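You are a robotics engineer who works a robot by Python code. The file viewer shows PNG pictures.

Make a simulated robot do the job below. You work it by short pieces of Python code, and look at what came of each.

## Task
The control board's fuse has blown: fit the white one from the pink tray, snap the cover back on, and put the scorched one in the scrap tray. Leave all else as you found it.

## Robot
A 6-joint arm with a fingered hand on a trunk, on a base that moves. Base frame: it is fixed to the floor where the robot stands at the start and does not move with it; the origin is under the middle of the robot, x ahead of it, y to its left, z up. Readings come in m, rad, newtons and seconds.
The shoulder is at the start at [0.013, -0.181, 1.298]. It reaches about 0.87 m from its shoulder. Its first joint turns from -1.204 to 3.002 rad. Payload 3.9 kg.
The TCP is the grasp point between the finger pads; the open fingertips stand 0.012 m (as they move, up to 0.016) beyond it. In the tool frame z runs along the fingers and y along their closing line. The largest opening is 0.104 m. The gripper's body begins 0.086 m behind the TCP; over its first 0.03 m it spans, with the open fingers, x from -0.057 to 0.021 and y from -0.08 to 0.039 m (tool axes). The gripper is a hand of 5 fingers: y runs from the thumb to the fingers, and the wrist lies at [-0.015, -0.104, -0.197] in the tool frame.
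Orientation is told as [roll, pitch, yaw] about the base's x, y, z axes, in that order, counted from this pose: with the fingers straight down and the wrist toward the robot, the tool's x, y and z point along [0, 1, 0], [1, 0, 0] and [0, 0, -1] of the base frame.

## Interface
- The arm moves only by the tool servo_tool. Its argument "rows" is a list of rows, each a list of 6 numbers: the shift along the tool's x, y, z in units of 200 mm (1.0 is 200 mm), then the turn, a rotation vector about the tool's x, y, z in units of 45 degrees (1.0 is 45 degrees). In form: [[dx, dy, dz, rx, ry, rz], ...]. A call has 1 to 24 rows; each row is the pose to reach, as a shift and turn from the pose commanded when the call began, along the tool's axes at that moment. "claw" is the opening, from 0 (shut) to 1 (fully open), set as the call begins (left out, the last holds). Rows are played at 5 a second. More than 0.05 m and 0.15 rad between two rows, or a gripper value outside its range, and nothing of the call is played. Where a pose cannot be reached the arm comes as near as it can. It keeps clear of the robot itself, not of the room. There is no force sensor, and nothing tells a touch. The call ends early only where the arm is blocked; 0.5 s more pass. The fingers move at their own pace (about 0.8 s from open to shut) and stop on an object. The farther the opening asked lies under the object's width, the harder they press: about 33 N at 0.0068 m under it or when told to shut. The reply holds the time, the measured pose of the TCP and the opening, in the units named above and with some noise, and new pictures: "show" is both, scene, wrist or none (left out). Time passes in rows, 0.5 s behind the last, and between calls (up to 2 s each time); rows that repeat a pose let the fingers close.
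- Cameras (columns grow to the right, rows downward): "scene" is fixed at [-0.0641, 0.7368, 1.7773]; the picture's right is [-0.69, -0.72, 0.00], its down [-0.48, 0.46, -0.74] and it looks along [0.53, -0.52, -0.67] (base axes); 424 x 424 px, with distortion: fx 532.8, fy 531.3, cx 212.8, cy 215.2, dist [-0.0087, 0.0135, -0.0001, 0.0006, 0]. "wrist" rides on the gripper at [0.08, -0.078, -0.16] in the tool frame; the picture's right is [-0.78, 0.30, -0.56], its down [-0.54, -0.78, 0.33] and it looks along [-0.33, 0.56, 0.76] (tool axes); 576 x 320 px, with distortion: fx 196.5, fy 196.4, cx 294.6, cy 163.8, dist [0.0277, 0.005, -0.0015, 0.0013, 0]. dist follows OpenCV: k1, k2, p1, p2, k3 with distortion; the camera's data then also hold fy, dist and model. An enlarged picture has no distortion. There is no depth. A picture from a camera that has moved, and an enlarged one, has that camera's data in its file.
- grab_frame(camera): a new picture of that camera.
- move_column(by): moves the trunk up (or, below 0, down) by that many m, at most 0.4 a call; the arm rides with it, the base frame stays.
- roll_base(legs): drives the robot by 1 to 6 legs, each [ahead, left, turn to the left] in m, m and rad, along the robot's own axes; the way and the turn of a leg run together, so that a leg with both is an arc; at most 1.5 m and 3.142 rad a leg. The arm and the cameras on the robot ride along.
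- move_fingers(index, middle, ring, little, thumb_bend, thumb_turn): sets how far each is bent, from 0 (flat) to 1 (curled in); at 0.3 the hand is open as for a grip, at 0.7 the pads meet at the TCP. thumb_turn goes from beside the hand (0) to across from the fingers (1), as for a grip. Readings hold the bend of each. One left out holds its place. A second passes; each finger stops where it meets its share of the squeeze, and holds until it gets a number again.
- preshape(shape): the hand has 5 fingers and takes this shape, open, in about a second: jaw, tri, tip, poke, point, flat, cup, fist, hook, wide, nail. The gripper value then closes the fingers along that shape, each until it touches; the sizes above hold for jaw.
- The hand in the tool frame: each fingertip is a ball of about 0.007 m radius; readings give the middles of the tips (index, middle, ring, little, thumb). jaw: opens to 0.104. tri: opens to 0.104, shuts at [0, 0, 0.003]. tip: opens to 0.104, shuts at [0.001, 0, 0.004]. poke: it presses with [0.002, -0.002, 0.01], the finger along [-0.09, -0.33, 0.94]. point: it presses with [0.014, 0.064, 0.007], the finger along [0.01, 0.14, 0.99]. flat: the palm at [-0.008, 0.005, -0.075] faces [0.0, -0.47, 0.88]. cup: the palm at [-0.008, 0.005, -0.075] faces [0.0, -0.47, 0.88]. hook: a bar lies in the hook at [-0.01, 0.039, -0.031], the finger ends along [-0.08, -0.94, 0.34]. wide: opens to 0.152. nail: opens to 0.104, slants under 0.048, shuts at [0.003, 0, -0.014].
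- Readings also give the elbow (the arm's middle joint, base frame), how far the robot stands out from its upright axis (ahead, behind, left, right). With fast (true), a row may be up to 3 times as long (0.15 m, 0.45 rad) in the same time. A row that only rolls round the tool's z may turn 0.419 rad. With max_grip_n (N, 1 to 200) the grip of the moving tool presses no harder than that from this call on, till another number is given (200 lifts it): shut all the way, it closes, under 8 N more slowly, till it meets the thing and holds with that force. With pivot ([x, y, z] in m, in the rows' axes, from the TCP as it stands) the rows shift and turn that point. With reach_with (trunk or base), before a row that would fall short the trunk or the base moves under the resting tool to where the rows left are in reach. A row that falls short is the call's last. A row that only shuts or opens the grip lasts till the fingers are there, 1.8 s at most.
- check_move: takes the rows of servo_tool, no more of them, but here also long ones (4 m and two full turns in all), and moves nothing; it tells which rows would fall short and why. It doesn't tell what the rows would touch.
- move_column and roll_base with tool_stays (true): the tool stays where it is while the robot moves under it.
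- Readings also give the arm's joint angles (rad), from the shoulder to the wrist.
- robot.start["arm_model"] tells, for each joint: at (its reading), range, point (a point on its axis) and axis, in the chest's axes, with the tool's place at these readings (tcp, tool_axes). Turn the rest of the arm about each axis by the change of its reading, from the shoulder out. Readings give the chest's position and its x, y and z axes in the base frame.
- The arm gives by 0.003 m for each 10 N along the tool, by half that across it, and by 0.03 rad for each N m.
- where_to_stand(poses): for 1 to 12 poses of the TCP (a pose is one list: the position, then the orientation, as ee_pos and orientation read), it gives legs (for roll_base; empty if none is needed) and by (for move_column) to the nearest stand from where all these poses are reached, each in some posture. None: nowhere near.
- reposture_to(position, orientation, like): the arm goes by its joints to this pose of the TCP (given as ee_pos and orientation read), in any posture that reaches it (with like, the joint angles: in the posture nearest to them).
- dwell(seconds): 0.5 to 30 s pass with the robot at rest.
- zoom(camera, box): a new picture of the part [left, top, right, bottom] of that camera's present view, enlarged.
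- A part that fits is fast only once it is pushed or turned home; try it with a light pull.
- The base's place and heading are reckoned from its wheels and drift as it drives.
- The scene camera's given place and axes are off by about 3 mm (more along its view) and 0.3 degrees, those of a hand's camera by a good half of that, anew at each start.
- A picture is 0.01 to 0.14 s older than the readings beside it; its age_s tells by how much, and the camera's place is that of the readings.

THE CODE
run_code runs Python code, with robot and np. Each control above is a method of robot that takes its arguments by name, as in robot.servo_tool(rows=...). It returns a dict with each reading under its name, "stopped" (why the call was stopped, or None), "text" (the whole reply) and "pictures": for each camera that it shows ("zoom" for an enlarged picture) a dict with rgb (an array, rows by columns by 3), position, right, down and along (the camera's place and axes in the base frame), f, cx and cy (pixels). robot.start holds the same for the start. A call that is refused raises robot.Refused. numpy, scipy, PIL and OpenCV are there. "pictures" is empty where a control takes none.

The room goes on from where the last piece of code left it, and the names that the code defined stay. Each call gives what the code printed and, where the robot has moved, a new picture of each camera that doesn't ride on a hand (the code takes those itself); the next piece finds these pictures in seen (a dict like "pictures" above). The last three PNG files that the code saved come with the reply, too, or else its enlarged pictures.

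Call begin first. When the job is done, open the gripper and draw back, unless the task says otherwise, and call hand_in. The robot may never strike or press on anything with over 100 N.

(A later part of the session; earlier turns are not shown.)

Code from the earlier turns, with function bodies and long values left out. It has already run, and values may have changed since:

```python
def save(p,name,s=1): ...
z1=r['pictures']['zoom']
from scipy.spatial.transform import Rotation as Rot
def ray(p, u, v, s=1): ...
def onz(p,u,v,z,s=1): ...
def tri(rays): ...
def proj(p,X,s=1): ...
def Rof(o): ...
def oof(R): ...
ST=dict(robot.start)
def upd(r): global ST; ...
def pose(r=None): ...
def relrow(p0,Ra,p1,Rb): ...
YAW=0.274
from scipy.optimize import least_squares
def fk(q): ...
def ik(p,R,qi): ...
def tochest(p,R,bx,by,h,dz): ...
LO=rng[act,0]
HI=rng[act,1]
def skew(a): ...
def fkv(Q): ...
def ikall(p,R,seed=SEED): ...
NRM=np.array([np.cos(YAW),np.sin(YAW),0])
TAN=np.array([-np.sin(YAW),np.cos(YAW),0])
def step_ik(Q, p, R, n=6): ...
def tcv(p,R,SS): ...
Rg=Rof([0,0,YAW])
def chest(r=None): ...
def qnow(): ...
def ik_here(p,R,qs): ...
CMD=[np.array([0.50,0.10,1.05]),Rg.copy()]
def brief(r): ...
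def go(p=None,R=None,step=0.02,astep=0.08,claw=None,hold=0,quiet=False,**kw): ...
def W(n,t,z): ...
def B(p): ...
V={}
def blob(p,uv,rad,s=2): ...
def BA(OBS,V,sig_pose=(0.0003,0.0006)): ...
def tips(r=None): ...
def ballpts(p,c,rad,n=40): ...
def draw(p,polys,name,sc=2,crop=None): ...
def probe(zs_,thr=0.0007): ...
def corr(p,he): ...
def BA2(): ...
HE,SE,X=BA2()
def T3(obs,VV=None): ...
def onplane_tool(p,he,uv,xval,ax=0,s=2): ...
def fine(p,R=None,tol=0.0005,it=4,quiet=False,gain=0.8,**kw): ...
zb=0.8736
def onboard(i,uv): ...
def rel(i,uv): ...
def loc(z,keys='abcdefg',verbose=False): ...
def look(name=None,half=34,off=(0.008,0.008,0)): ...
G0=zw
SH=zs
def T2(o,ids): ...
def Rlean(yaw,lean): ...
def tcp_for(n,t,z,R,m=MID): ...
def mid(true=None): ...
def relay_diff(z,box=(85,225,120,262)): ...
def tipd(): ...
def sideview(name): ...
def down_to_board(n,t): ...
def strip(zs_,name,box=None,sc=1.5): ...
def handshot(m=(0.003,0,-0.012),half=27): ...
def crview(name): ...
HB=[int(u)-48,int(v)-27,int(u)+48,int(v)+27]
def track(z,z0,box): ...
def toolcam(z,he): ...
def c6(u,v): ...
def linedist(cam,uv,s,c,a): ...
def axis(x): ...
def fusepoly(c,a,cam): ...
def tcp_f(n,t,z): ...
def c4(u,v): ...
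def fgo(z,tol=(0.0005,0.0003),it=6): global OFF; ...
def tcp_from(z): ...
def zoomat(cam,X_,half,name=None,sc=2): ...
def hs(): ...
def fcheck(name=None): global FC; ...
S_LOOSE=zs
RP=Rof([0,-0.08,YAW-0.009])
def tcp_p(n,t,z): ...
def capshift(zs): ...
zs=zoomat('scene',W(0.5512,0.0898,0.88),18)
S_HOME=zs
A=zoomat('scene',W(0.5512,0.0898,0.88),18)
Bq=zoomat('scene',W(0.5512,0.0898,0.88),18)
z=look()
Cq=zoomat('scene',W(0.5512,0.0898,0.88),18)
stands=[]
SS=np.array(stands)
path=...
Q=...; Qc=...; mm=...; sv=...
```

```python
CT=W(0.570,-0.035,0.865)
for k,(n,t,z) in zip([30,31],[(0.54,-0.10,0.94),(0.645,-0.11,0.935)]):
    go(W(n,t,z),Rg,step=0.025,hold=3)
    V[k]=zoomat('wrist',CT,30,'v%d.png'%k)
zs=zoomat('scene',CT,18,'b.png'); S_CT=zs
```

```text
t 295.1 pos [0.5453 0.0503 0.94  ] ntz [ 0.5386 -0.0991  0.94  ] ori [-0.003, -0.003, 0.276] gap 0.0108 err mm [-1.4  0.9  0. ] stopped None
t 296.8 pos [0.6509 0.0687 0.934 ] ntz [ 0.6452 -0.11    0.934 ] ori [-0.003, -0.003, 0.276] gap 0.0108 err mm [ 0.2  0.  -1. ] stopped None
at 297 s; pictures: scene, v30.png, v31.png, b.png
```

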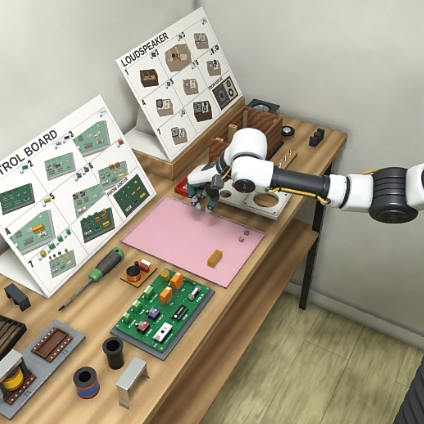

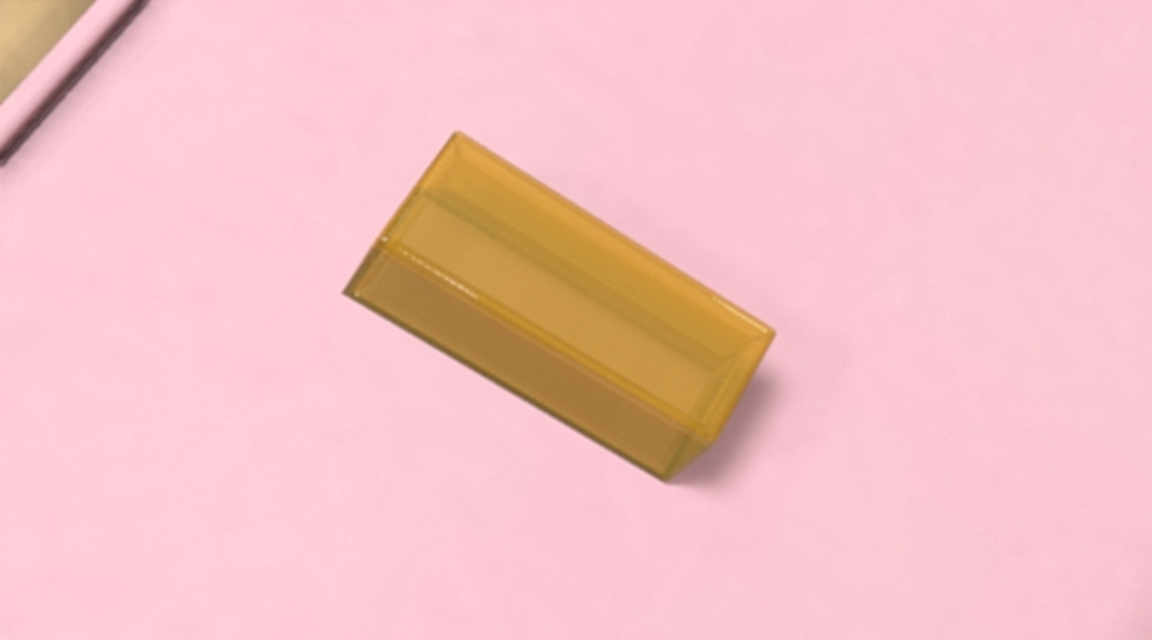

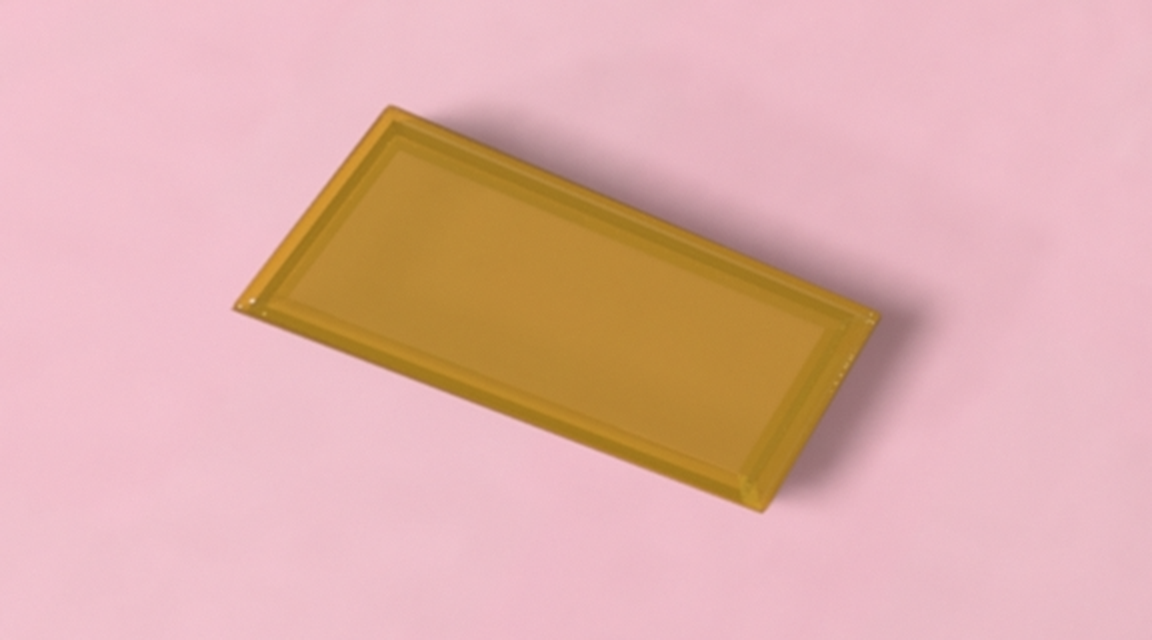

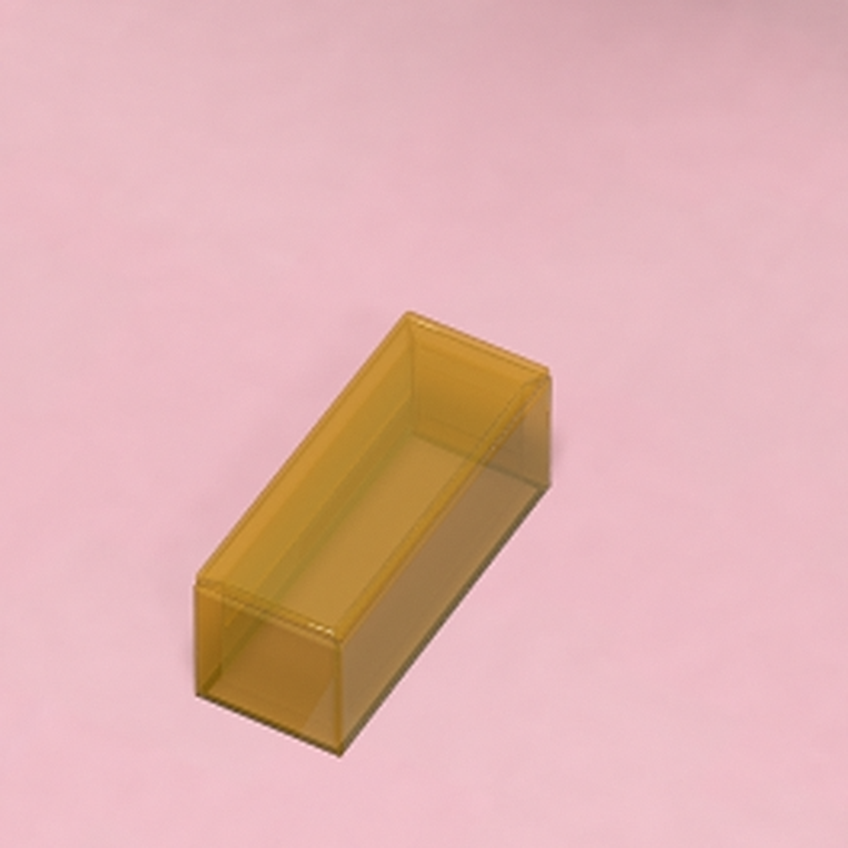

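```python
CC={}
for nm,o in dict(FL=[(457,130),(390,103)],FR=[(777,332),(883,316)],NR=[(716,441),(763,514)],NL=[(380,240),(231,308)]).items():
    CC[nm],e=tri([ray(corr(V[i],HE),*uv,2) for i,uv in zip([30,31],o)]); print(nm,B(CC[nm]),np.round(np.array(e)*1000,2))
cc=np.mean(list(CC.values()),0); ax=(CC['FL']+CC['NL']-CC['FR']-CC['NR']); cyaw=-np.arctan2(ax@NRM,ax@TAN); print(B(cc),cyaw)
RC2=Rof([0,-0.05,YAW+cyaw])
cn,ct,_=B(cc)
go(W(cn+0.0005,ct-0.0005,0.92),RC2,step=0.02,claw=0.26,max_grip_n=4,hold=2)
go(W(cn+0.0005,ct-0.0005,0.885),RC2,step=0.01)
go(W(cn+0.0005,ct-0.0005,0.8705),RC2,step=0.004,hold=1); print(tipd())
zw=zoomat('wrist',CT,30,'a.png'); zs=zoomat('scene',CT,22,'b.png')
```

```text
FL [ 0.5791 -0.0146  0.8712] [0.2 0.2]
FR [ 0.5788 -0.0571  0.8713] [0.3 0.3]
NR [ 0.5624 -0.0569  0.8722] [0.24 0.24]
NL [ 0.5625 -0.0147  0.872 ] [0.1 0.1]
[ 0.5707 -0.0358  0.8717] -0.00548948895895564
t 298.6 pos [0.5612 0.1207 0.9187] ntz [ 0.5729 -0.0357  0.9187] ori [0.004, -0.046, 0.267] gap 0.0257 err mm [ 1.7  0.7 -1.3] stopped None
t 299.8 pos [0.5592 0.1209 0.8851] ntz [ 0.5711 -0.0349  0.8851] ori [0.004, -0.046, 0.267] gap 0.0257 err mm [-0.2  1.4  0.1] stopped None
t 301.0 pos [0.5603 0.1197 0.8684] ntz [ 0.5718 -0.0364  0.8684] ori [0.004, -0.046, 0.267] gap 0.0257 err mm [ 0.6 -0.1 -2.1] stopped None
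(array([-0.0005,  0.0209,  0.0042]), array([-0.0003, -0.0219,  0.0037]), 0.0428)
at 301 s; pictures: scene, a.png, b.png
```

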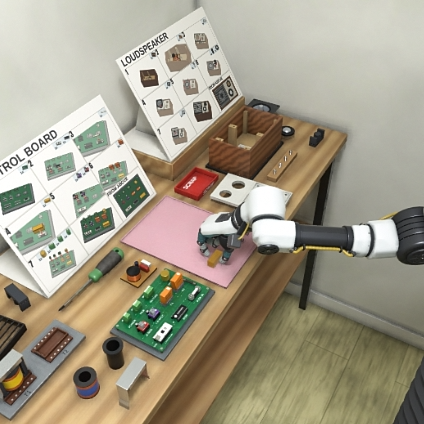

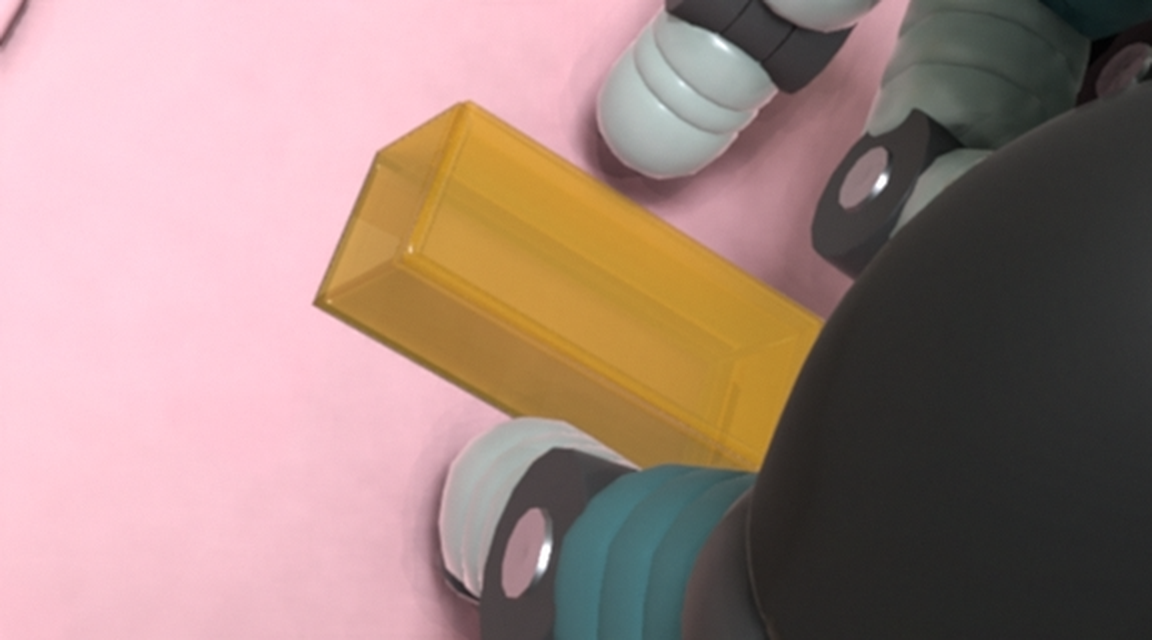

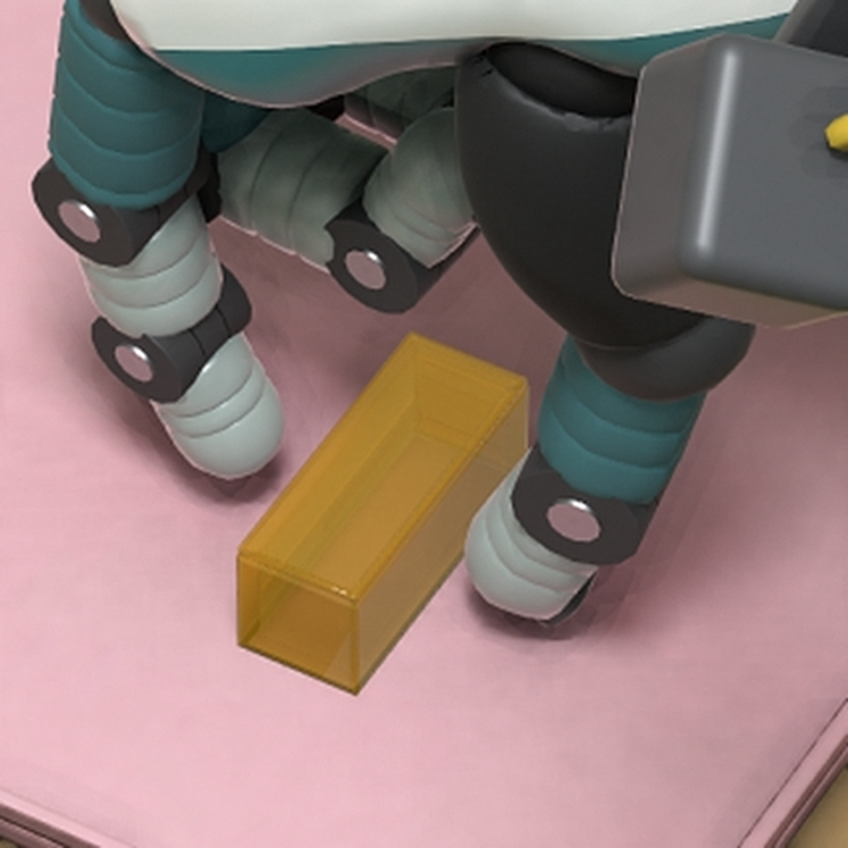

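```python
print(B(zw['tcp'][0]))
go(W(cn,ct-0.0003,0.871),RC2,step=0.004,hold=1)
r=go(claw=0,max_grip_n=5,hold=8); print(tipd())
HB2=[HB[0]-10,HB[1]-4,HB[2]+6,HB[3]+5]
def hs2():
    z=robot.zoom(camera='wrist',box=HB2)['pictures']['zoom']; z['tcp']=tcp_from(z); return z
C0=hs2(); save(C0,'a.png',2)
go(W(cn,ct,0.885),RC2,step=0.004,hold=3); print(tipd())
C1=hs2(); save(C1,'b.png',2)
zs=zoomat('scene',CT+[0,0,0.012],20,'c.png'); SC1=zs
```

```text
[ 0.573  -0.0366  0.8703]
t 301.7 pos [0.5588 0.1205 0.8709] ntz [ 0.5706 -0.0352  0.8709] ori [0.004, -0.046, 0.267] gap 0.0257 err mm [-0.2  0.9 -0.1] stopped None
t 304.3 pos [0.5585 0.1205 0.8704] ntz [ 0.5703 -0.0351  0.8704] ori [0.004, -0.046, 0.267] gap 0.0117 err mm [-0.4  1.  -0.6] stopped None
(array([0.0011, 0.0123, 0.0047]), array([ 0.0001, -0.0145,  0.0026]), 0.0269)
t 305.8 pos [0.5587 0.1205 0.8834] ntz [ 0.5705 -0.0352  0.8834] ori [0.004, -0.046, 0.267] gap 0.0117 err mm [-0.2  0.7 -1.6] stopped None
(array([0.0011, 0.0123, 0.0047]), array([ 0.0001, -0.0145,  0.0026]), 0.0269)
at 306 s; pictures: scene, a.png, b.png, c.png
```

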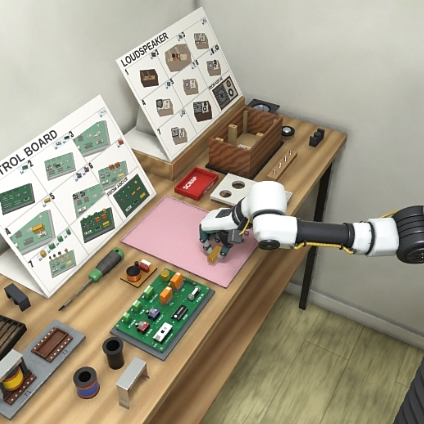

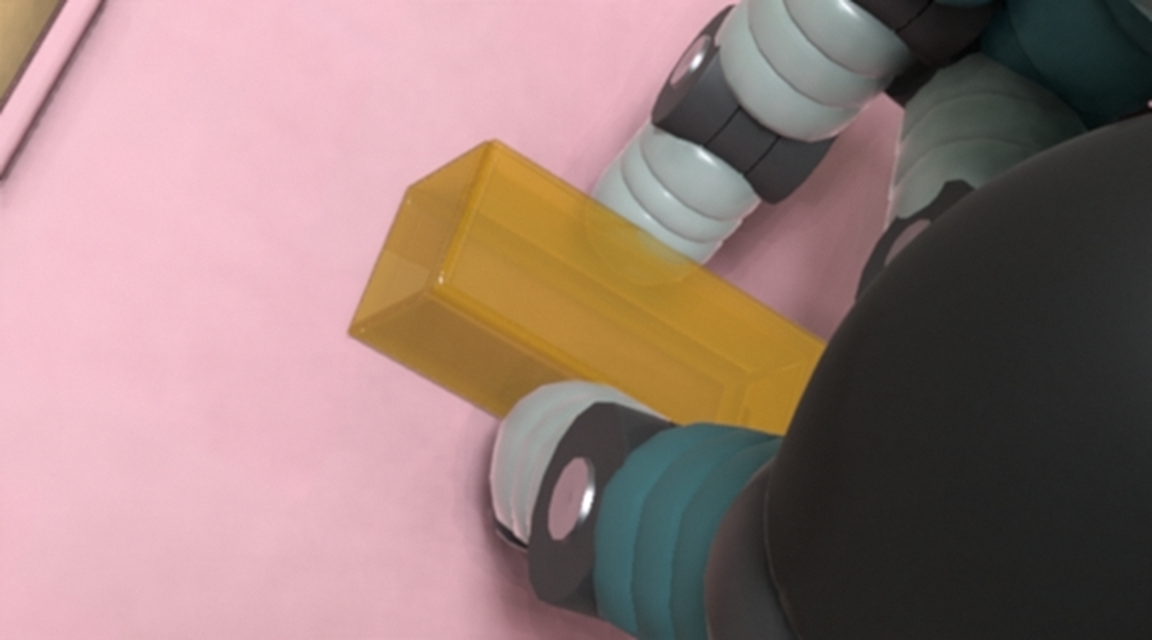

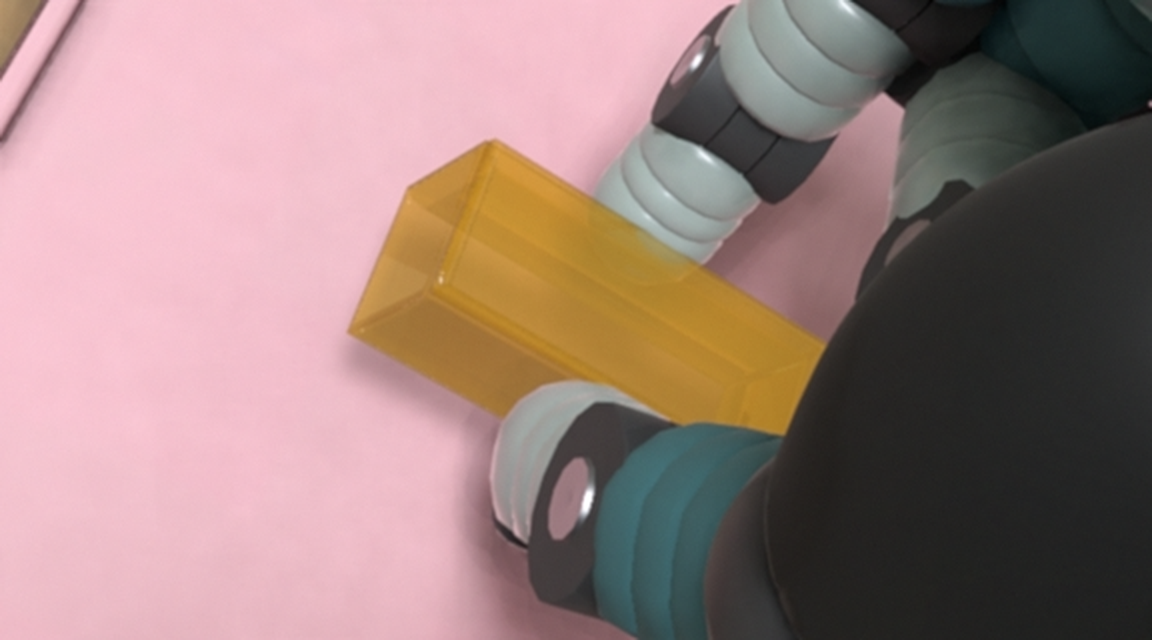

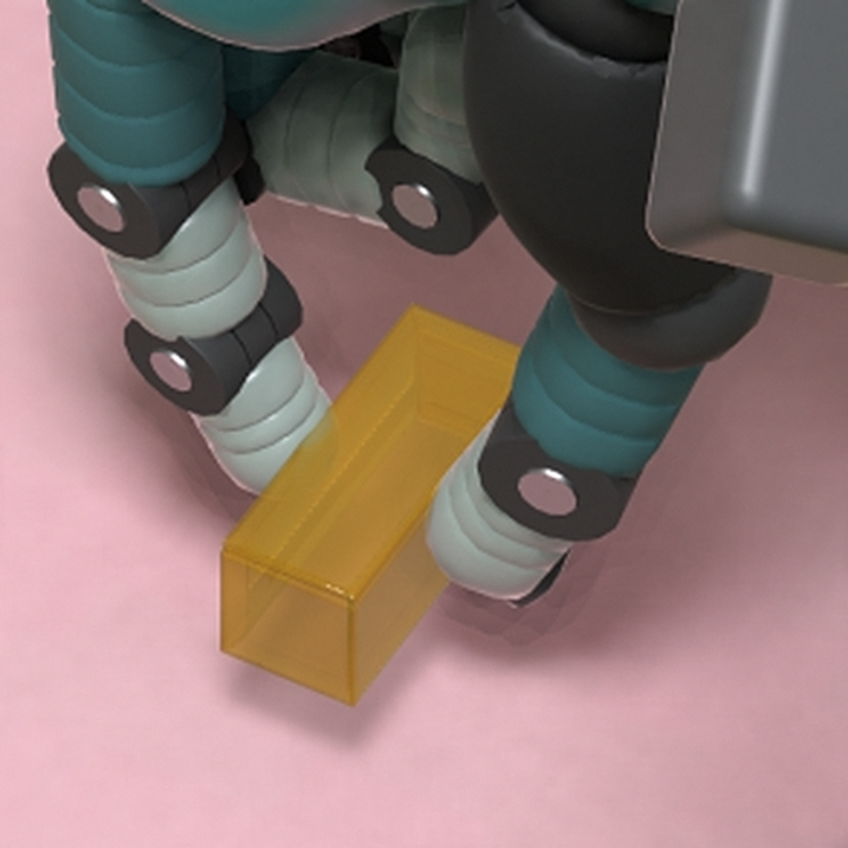

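```python
DL,DW,DH=0.0423,0.0164,0.0172
def corners(c,R):
    # c: middle of the bottom face; R columns: n,t,z of the cover
    d={}
    for a,sn in (('F',1),('N',-1)):
        for b,st in (('L',1),('R',-1)):
            for h,zz in (('b',0),('t',DH)): d[a+b+h]=c+R@np.array([sn*DW/2,st*DL/2,zz])
    return d
def Ryaw(y): return Rot.from_euler('z',YAW+y).as_matrix()
def fitcover(cam,ob,edges,z0,sz):
    def f(x):
        d=corners(x[:3],Ryaw(x[3])); r=[]
        for k,uv in ob.items(): r+=list((proj(cam,d[k],2)-uv)/(4 if k=='NLt' else 1.5))
        for (a,b),uv in edges:
            p,q=proj(cam,d[a],2),proj(cam,d[b],2); n=np.array([-(q-p)[1],(q-p)[0]]); r.append((np.array(uv)-p)@n/np.linalg.norm(n)/1.5)
        return np.r_[r,(x[2]-z0)/sz]
    c0=onz(cam,*ob['NLb'],z0,2)+NRM*DW/2-TAN*DL/2
    r=least_squares(f,np.r_[c0,0],x_scale=[1e-3]*3+[1e-2]); print(B(r.x[:3]),r.x[3].round(4),r.fun.round(1)); return r.x
xs=fitcover(G0['cam'],dict(FLt=(530,218),FLb=(448,267),NLb=(394,399),NLt=(474,360)),[(('FLt','FRt'),(826,402)),(('NLb','NRb'),(524,475))],zb,0.0002)
xh=fitcover(corr(C0,HE),dict(FLt=(493,138),FLb=(406,189),NLb=(346,333),NLt=(433,291)),[(('FLt','FRt'),(822,341)),(('NLb','NRb'),(497,417))],0.855,0.0007)
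pt,R=C0['tcp']; KC=R.T@(xh[:3]-pt); KR=R.T@Ryaw(xh[3]); print(KC,oof(R),ST['orientation'])
def coverpoly(c,R):
    d=corners(c,R)
    return [[d[k] for k in ('FLb','FRb','NRb','NLb','FLb','FLt','FRt','NRt','NLt','FLt')],[d['NLb'],d['NLt']]]
tw=toolcam(C1,HE); draw(C1,[(tw,pl,(0,0,255)) for pl in coverpoly(KC,KR)],'a.png')
```

```text
[0.5512 0.0899 0.8736] -0.0004 [-0.3 -0.2  0.   0.3 -0.2  0.6  0.5 -0.8 -0.5  0.8  0.1]
[ 0.5714 -0.0342  0.8551] 0.0016 [-0.5 -0.3  0.2  0.5  0.4  0.   0.  -0.7 -0.1 -0.1  0.2]
[ 0.0009 -0.0013  0.0154] [ 0.0037 -0.0473  0.2671] [0.004, -0.046, 0.267]
at 306 s; pictures: a.png
```

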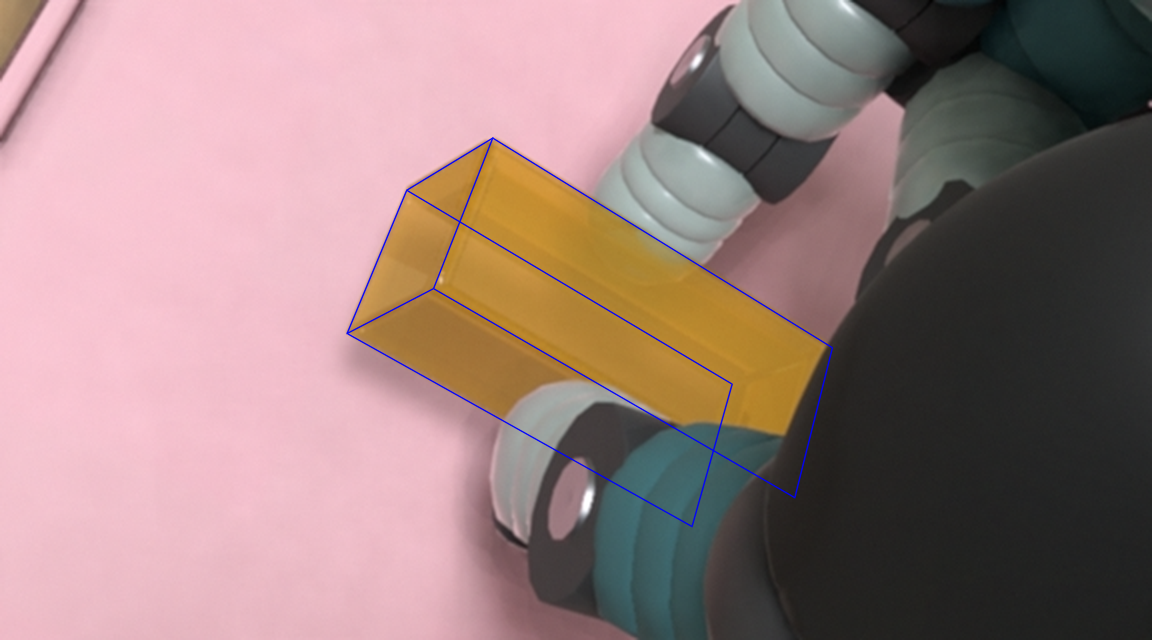

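```python
RK=Ryaw(-0.004)@KR.T; KT=np.array([0.5512,0.0899,zb]); OFF=np.zeros(3)
def tcp_c(z): return W(KT[0]+OFF[0],KT[1]+OFF[1],z)-RK@KC
def amber(z):
    a=z['rgb'].astype(float); return a[...,0]-a[...,2]-0.3*np.abs(a[...,0]-a[...,1])
def ccheck(name=None):
    z=look(half=34); p,R=z['true']; c=p+R@KC; Rc=R@KR
    e=B(c)-KT; print('  COVER off mm',(e*1000).round(2),'rot',(Rot.from_matrix(Ryaw(-0.004).T@Rc).as_rotvec()).round(3),tipd())
    if name: draw(z,[(z['cam'],pl,(0,0,255)) for pl in coverpoly(c,Rc)]+[(z['cam'],coverpoly(W(*KT),Ryaw(-0.004))[0][:5],(255,0,0))],name,sc=4,crop=(650,300,1750,1100))
    return e
go(W(cn,ct,0.935),RC2,step=0.01)
go(tcp_c(0.915),RK,step=0.015)
go(tcp_c(0.897),RK,step=0.005); ccheck()
for k in range(4):
    go(tcp_c(0.8905),RK,step=0.003,quiet=True); e=ccheck('a.png')
    if np.abs(e[:2]).max()<0.0005: break
    OFF[:2]-=0.5*e[:2]
zs=zoomat('scene',W(0.551,0.0898,0.89),22,'b.png'); print(OFF)
```

```text
t 307.2 pos [0.5588 0.1203 0.9342] ntz [ 0.5705 -0.0354  0.9342] ori [0.006, -0.046, 0.267] gap 0.0117 err mm [-0.2  0.4 -0.8] stopped None
t 309.6 pos [0.5064 0.2349 0.9291] ntz [0.5511 0.0891 0.9291] ori [0.004, -0.046, 0.267] gap 0.0117 err mm [-0.7  0.2 -1.4] stopped None
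t 310.8 pos [0.507  0.2351 0.9114] ntz [0.5517 0.0891 0.9114] ori [0.002, -0.042, 0.258] gap 0.0117 err mm [-0.1  0.2 -1.1] stopped None
  dots abcdeg cost 9.1 true [0.5524 0.0889 0.9114] true-read mm [-0.82  0.26  0.07] rot [ 1.2  0.8 -1.4]
  COVER off mm [ 0.54 -0.07 22.3 ] rot [-0.001  0.003 -0.005] (array([0.0011, 0.0123, 0.0047]), array([ 0.0001, -0.0145,  0.0026]), 0.0269)
  dots abcdeg cost 8.7 true [0.5526 0.0894 0.9053] true-read mm [ 0.99 -0.35  0.53] rot [ 1.2  0.1 -1.8]
  COVER off mm [ 0.82  0.48 16.24] rot [ 0.001  0.003 -0.005] (array([0.0011, 0.0123, 0.0047]), array([ 0.0001, -0.0145,  0.0026]), 0.0269)
  dots abcdeg cost 4.2 true [0.5521 0.089  0.9064] true-read mm [-0.07 -0.21 -0.01] rot [ 0.8  0.5 -1.2]
  COVER off mm [ 0.33  0.11 17.33] rot [ 0.002  0.002 -0.005] (array([0.0011, 0.0123, 0.0047]), array([ 0.0001, -0.0145,  0.0026]), 0.0269)
[-0.0004 -0.0002  0.    ]
at 313 s; pictures: scene, a.png, b.png
```

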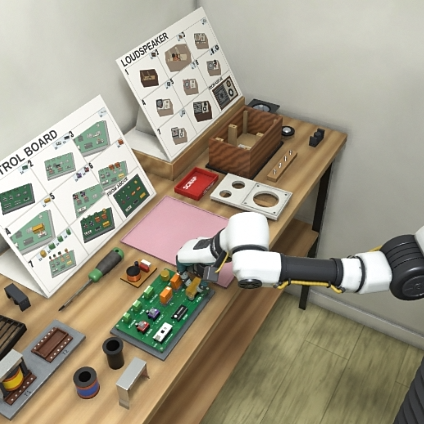

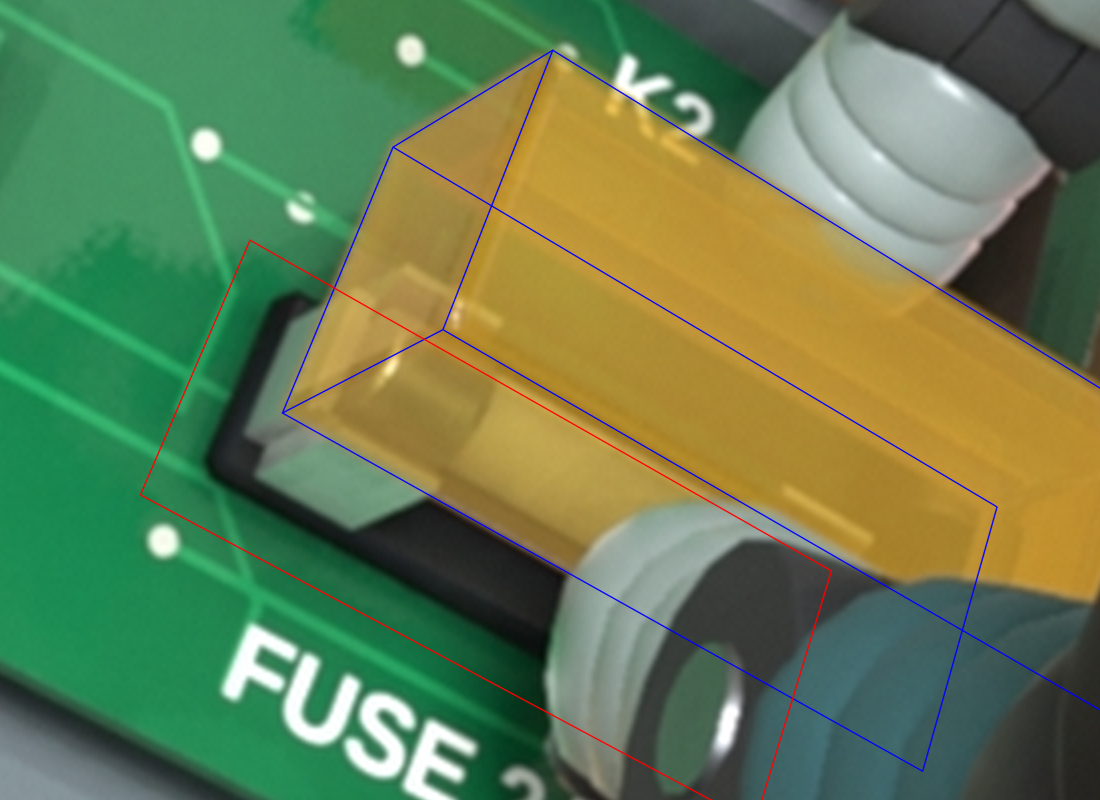

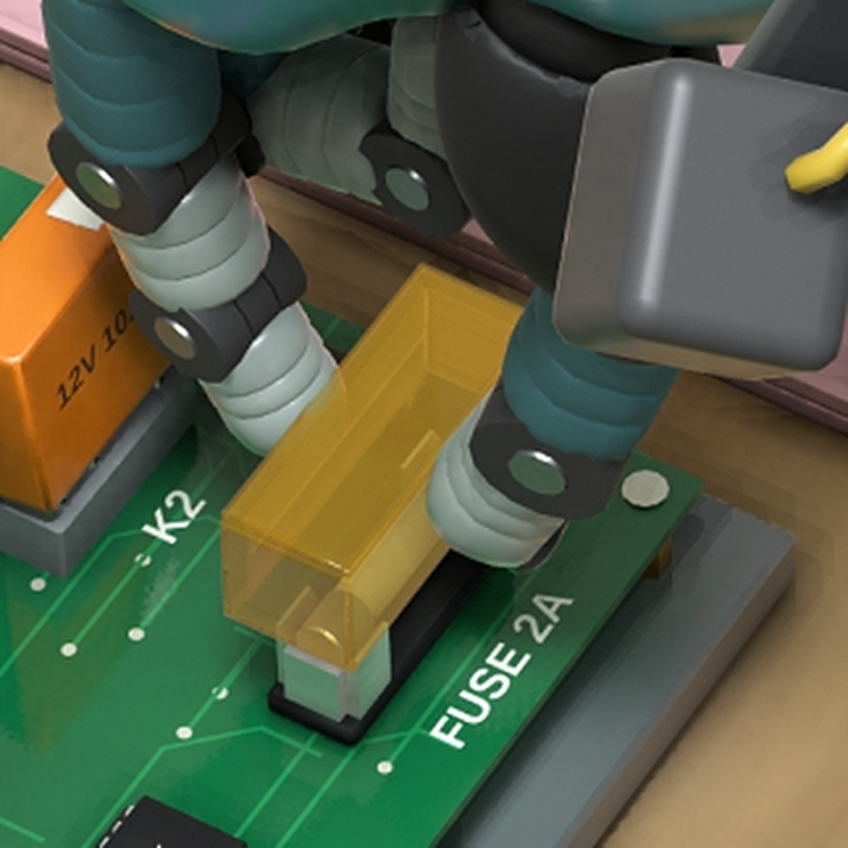

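```python
OFF[0]-=0.0002
for zz in (0.888,0.8855,0.883,0.8805,0.878):
    go(tcp_c(zz),RK,step=0.0015,quiet=True); e=ccheck('a.png')
    lag=e[2]+zb-zz; print('z',zz,'lag mm',round(lag*1000,1))
    if lag>0.0022: break
    OFF[:2]-=0.3*e[:2]
zs=zoomat('scene',W(0.551,0.0898,0.89),22,'b.png'); print(OFF)
```

```text
dots abcdeg cost 6.7 true [0.5519 0.0879 0.9032] true-read mm [-0.31  0.69  0.57] rot [ 1.1  0.1 -0.5]
  COVER off mm [ 0.08 -1.09 14.11] rot [ 0.001  0.003 -0.005] (array([0.0011, 0.0123, 0.0047]), array([ 0.0001, -0.0145,  0.0026]), 0.0269)
z 0.888 lag mm -0.3
  dots abcdeg cost 7.2 true [0.5523 0.0886 0.9015] true-read mm [-0.04 -0.9   0.55] rot [ 0.9  0.1 -1.8]
  COVER off mm [ 0.46 -0.33 12.4 ] rot [ 0.001  0.004 -0.004] (array([0.0011, 0.0123, 0.0047]), array([ 0.0001, -0.0145,  0.0026]), 0.0269)
z 0.8855 lag mm 0.5
  dots abcdeg cost 9.7 true [0.552  0.0892 0.8992] true-read mm [ 0.04  0.83 -1.18] rot [ 0.7  1.  -0.5]
  COVER off mm [ 0.17  0.21 10.12] rot [ 0.     0.003 -0.005] (array([0.0011, 0.0123, 0.0047]), array([ 0.0004, -0.0152,  0.0027]), 0.0276)
z 0.883 lag mm 0.7
  dots abcdeg cost 5.3 true [0.5515 0.0891 0.896 ] true-read mm [-0.21 -0.96 -0.22] rot [ 0.4  0.5 -0.8]
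  COVER off mm [-0.34  0.18  6.95] rot [-0.     0.003 -0.004] (array([0.0011, 0.0123, 0.0047]), array([ 0.0004, -0.0152,  0.0027]), 0.0276)
z 0.8805 lag mm 0.0
  dots abcdeg cost 8.2 true [0.5515 0.0893 0.8927] true-read mm [ 0.82 -0.67  0.9 ] rot [ 0.9 -0.3 -1.6]
  COVER off mm [-0.31  0.35  3.58] rot [-0.001  0.004 -0.003] (array([0.0011, 0.0123, 0.0047]), array([ 0.0004, -0.0152,  0.0027]), 0.0276)
z 0.878 lag mm -0.8
[-0.0006 -0.      0.    ]
at 316 s; pictures: scene, a.png, b.png
```

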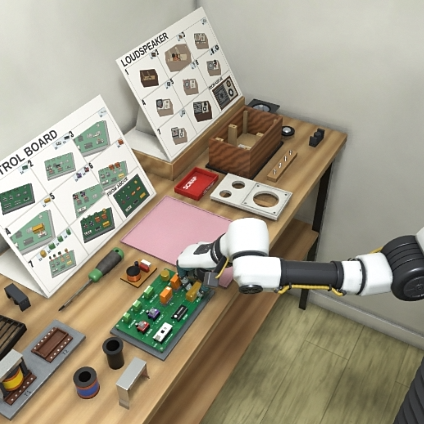

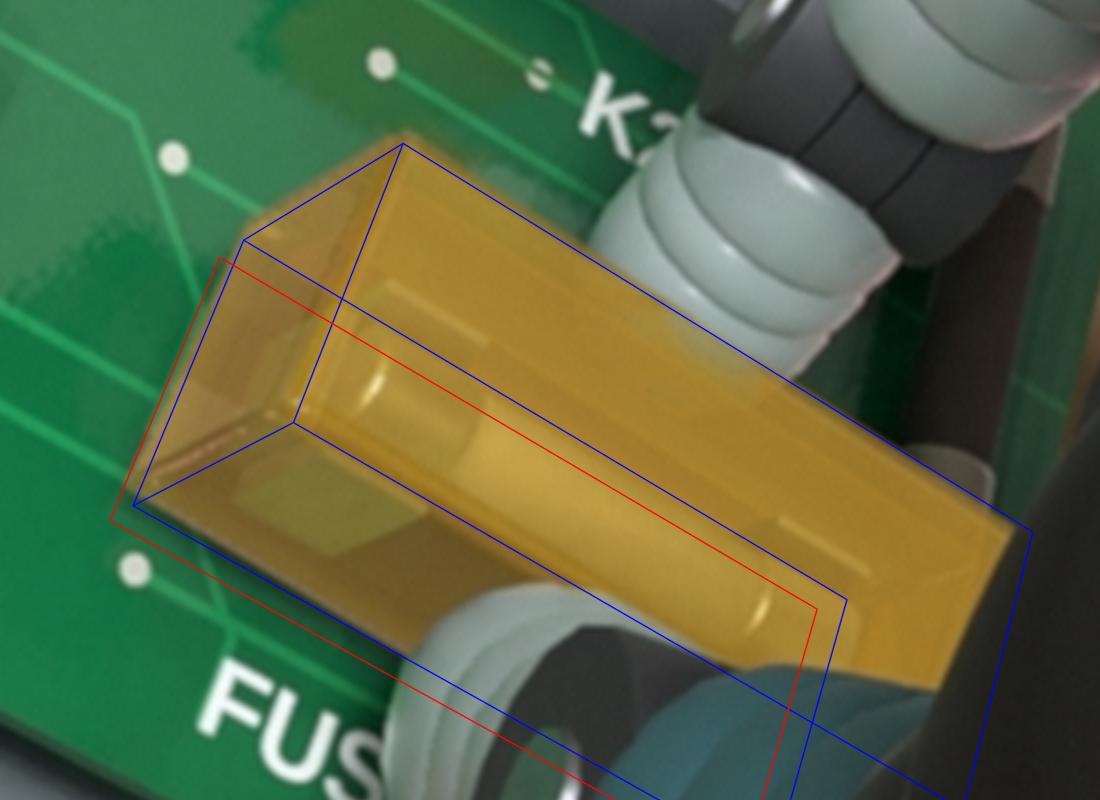

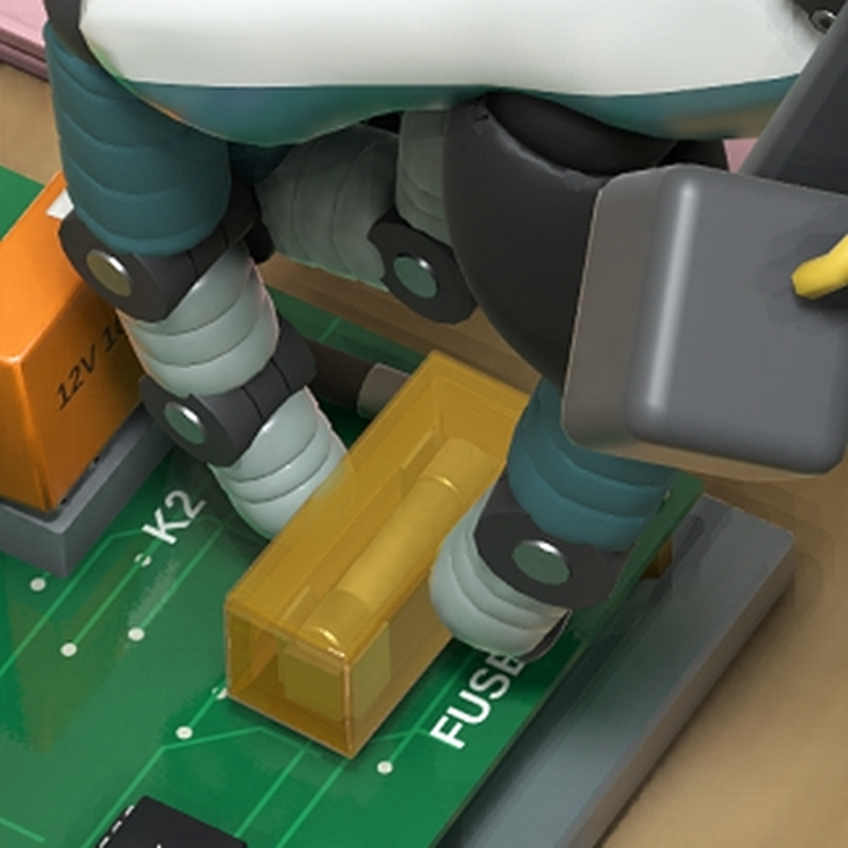

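```python
for zz in (0.876,0.8745,0.873):
    go(tcp_c(zz),RK,step=0.0015,quiet=True); e=ccheck('a.png')
    lag=e[2]+zb-zz; print('z',zz,'lag mm',round(lag*1000,1))
    if lag>0.0022: break
zs=zoomat('scene',W(0.551,0.0898,0.89),22,'b.png'); print(OFF)
```

```text
dots abcdeg cost 6.4 true [0.5518 0.0886 0.8916] true-read mm [ 0.59 -0.67  0.7 ] rot [ 0.8  0.1 -1.5]
  COVER off mm [ 0.03 -0.37  2.51] rot [ 0.     0.002 -0.003] (array([0.0011, 0.0123, 0.0047]), array([ 0.    , -0.014 ,  0.0029]), 0.0264)
z 0.876 lag mm 0.1
  dots abcdeg cost 8.1 true [0.5518 0.0886 0.8908] true-read mm [-0.21 -1.37  0.02] rot [ 0.5  0.3 -1.5]
  COVER off mm [-0.03 -0.41  1.75] rot [-0.002  0.004 -0.003] (array([0.0011, 0.0123, 0.0047]), array([ 0.    , -0.014 ,  0.0029]), 0.0264)
z 0.8745 lag mm 0.9
  dots abcde cost 5.7 true [0.552  0.0887 0.8898] true-read mm [ 0.59 -0.62  0.87] rot [ 0.3 -0.5 -0.1]
  COVER off mm [ 0.12 -0.31  0.67] rot [-0.001  0.004 -0.004] (array([0.0011, 0.0123, 0.0047]), array([ 0.    , -0.014 ,  0.0029]), 0.0264)
z 0.873 lag mm 1.3
[-0.0006 -0.      0.    ]
at 318 s; pictures: scene, a.png, b.png
```

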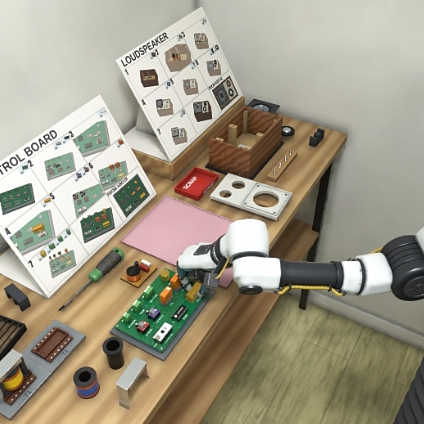

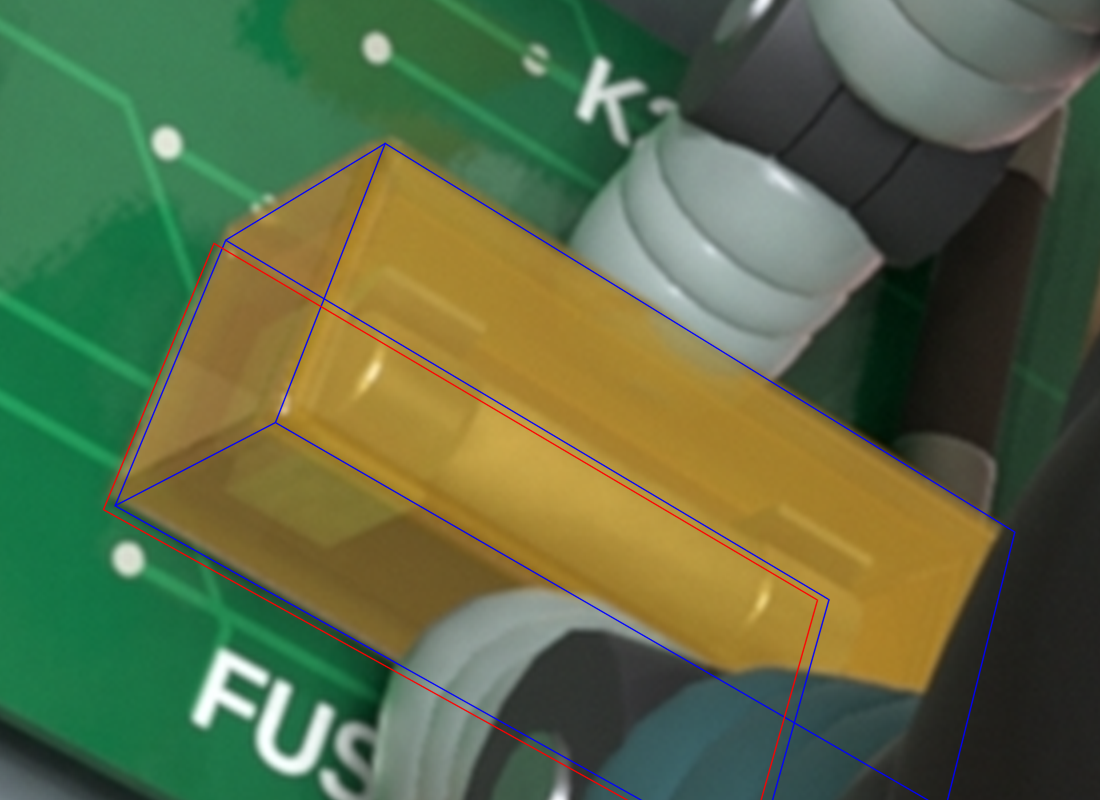

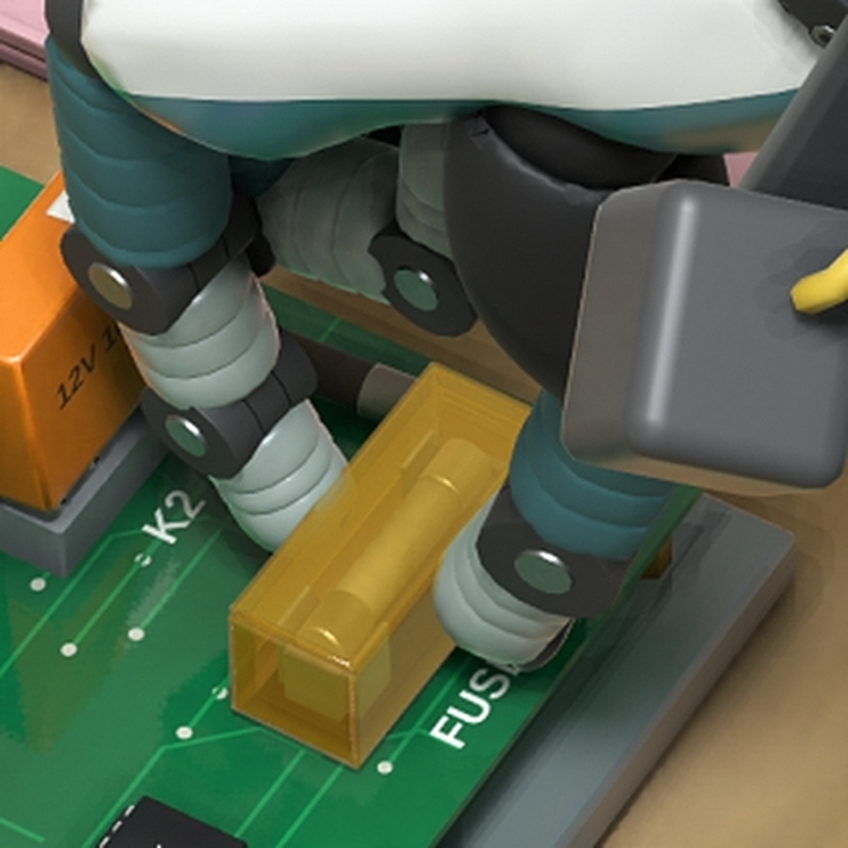

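```python
r=go(claw=0.19,hold=6); print(tipd())
go(CMD[0]+[0,0,0.035],step=0.005)
go(W(0.55,0.02,0.945),RP,step=0.02)
def same(): return robot.zoom(camera='scene',box=[175,273,215,313])['pictures']['zoom']
K_LOOSE=same()
r=go(claw=0,max_grip_n=20,hold=6); print(tipd())
f=np.array(ST['fingertips']); PM=(f[0]+f[4])/2
strip([z1,K_LOOSE],'a.png',box=(100,80,320,340),sc=2.5)
```

```text
t 319.9 pos [0.5071 0.2345 0.889 ] ntz [0.5516 0.0885 0.889 ] ori [0.002, -0.044, 0.259] gap 0.0174 err mm [ 0.5 -0.4  0.5] stopped None
(array([0.0014, 0.0169, 0.0052]), array([ 0.    , -0.0184,  0.003 ]), 0.0354)
t 321.7 pos [0.5066 0.2339 0.9242] ntz [0.551  0.0881 0.9242] ori [0.004, -0.044, 0.257] gap 0.0174 err mm [-0.2 -0.8  0.7] stopped None
t 323.0 pos [0.5232 0.1669 0.9436] ntz [0.5488 0.0191 0.9436] ori [-0.002, -0.08, 0.264] gap 0.0174 err mm [-1.2 -0.9 -1.4] stopped None
t 325.4 pos [0.5232 0.1669 0.9436] ntz [0.5488 0.0191 0.9436] ori [-0.002, -0.08, 0.264] gap 0.0 err mm [-1.2 -0.9 -1.4] stopped None
(array([0.0018, 0.0033, 0.0037]), array([-0.0012, -0.0042,  0.003 ]), 0.0081)
at 325 s; pictures: scene, a.png
```

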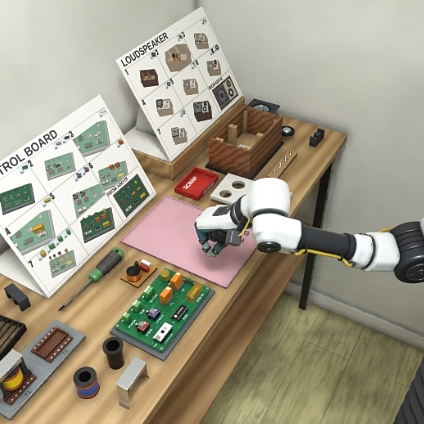

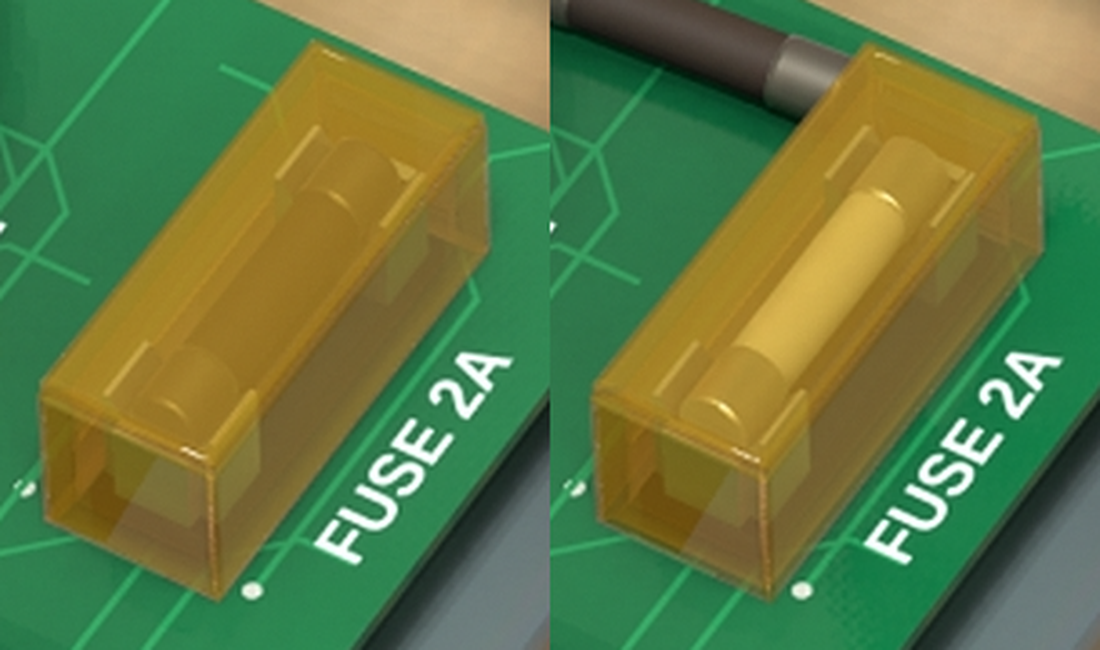

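```python
RP=Rof([0,-0.06,YAW-0.006])
go(tcp_p(0.5512,0.0899,0.925),RP,step=0.02)
go(tcp_p(0.5512,0.0899,0.902),RP,step=0.005)
LL=[]
for zz in (0.900,0.898,0.896,0.8945,0.893):
    go(tcp_p(0.5512,0.0899,zz),RP,step=0.002,quiet=True,hold=1); z=look(); LL.append(same())
    m=mid(z['true']); print(zz,m,tipd(),track(LL[-1],z1,(112,255,196,325)))
    if m[2]-zz>0.0038: break
go(tcp_p(0.5512,0.0899,0.93),RP,step=0.006)
go(W(0.55,0.02,0.945),RP,step=0.02)
K_HOME=same()
print('loose',track(K_LOOSE,z1,(112,255,196,325)),'now',track(K_HOME,z1,(112,255,196,325)),'self',track(z1,z1,(112,255,196,325)))
strip([z1,K_HOME],'a.png',box=(100,80,320,340),sc=2.5)
```

```text
t 326.7 pos [0.5076 0.2353 0.9294] ntz [0.5523 0.0892 0.9294] ori [0.002, -0.057, 0.273] gap 0.0 err mm [ 0.9 -0.4  1. ] stopped None
t 328.2 pos [0.5073 0.2354 0.9045] ntz [0.5521 0.0894 0.9045] ori [0.003, -0.057, 0.273] gap 0.0 err mm [ 0.6 -0.2 -0.9] stopped None
  dots abcdeg cost 3.4 true [0.5522 0.0894 0.9037] true-read mm [-0.07 -0.48  0.4 ] rot [ 0.5  0.1 -0.7]
0.9 [0.5519 0.0897 0.9003] (array([0.0018, 0.0033, 0.0037]), array([-0.0012, -0.0042,  0.003 ]), 0.0081) (array([0.31, 0.19]), 0.95)
  dots abcdeg cost 4.6 true [0.5522 0.0896 0.9018] true-read mm [-0.41 -0.71  0.17] rot [ 0.5  0.3 -1. ]
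0.898 [0.5519 0.0899 0.8984] (array([0.0018, 0.0033, 0.0037]), array([-0.0012, -0.0042,  0.003 ]), 0.0081) (array([0.31, 0.19]), 0.95)
  dots abcdeg cost 3.1 true [0.5518 0.0892 0.9013] true-read mm [-0.65  0.3  -0.27] rot [ 0.3  0.3 -0.1]
0.896 [0.5512 0.0895 0.8985] (array([0.0018, 0.0033, 0.0037]), array([-0.0013, -0.0048,  0.0019]), 0.0089) (array([-0.19, -0.06]), 0.98)
  dots abcdeg cost 2.7 true [0.5519 0.0896 0.9013] true-read mm [-0.57  0.3  -0.22] rot [ 0.3  0.2 -0.1]
0.8945 [0.5513 0.0898 0.8985] (array([0.0018, 0.0033, 0.0037]), array([-0.0013, -0.0048,  0.0019]), 0.0089) (array([-0.19, -0.06]), 0.98)
t 332.1 pos [0.5056 0.2351 0.9334] ntz [0.5504 0.0895 0.9334] ori [0.004, -0.058, 0.27] gap 0.0 err mm [-1.1 -0.1  0. ] stopped None
t 333.3 pos [0.5231 0.1673 0.9447] ntz [0.5489 0.0195 0.9447] ori [0.004, -0.058, 0.27] gap 0.0 err mm [-1.1 -0.5 -0.3] stopped None
loose (array([0.31, 0.06]), 0.96) now (array([-0.19, -0.06]), 0.98) self (array([-0.06,  0.06]), 1.0)
at 333 s; pictures: scene, a.png
```

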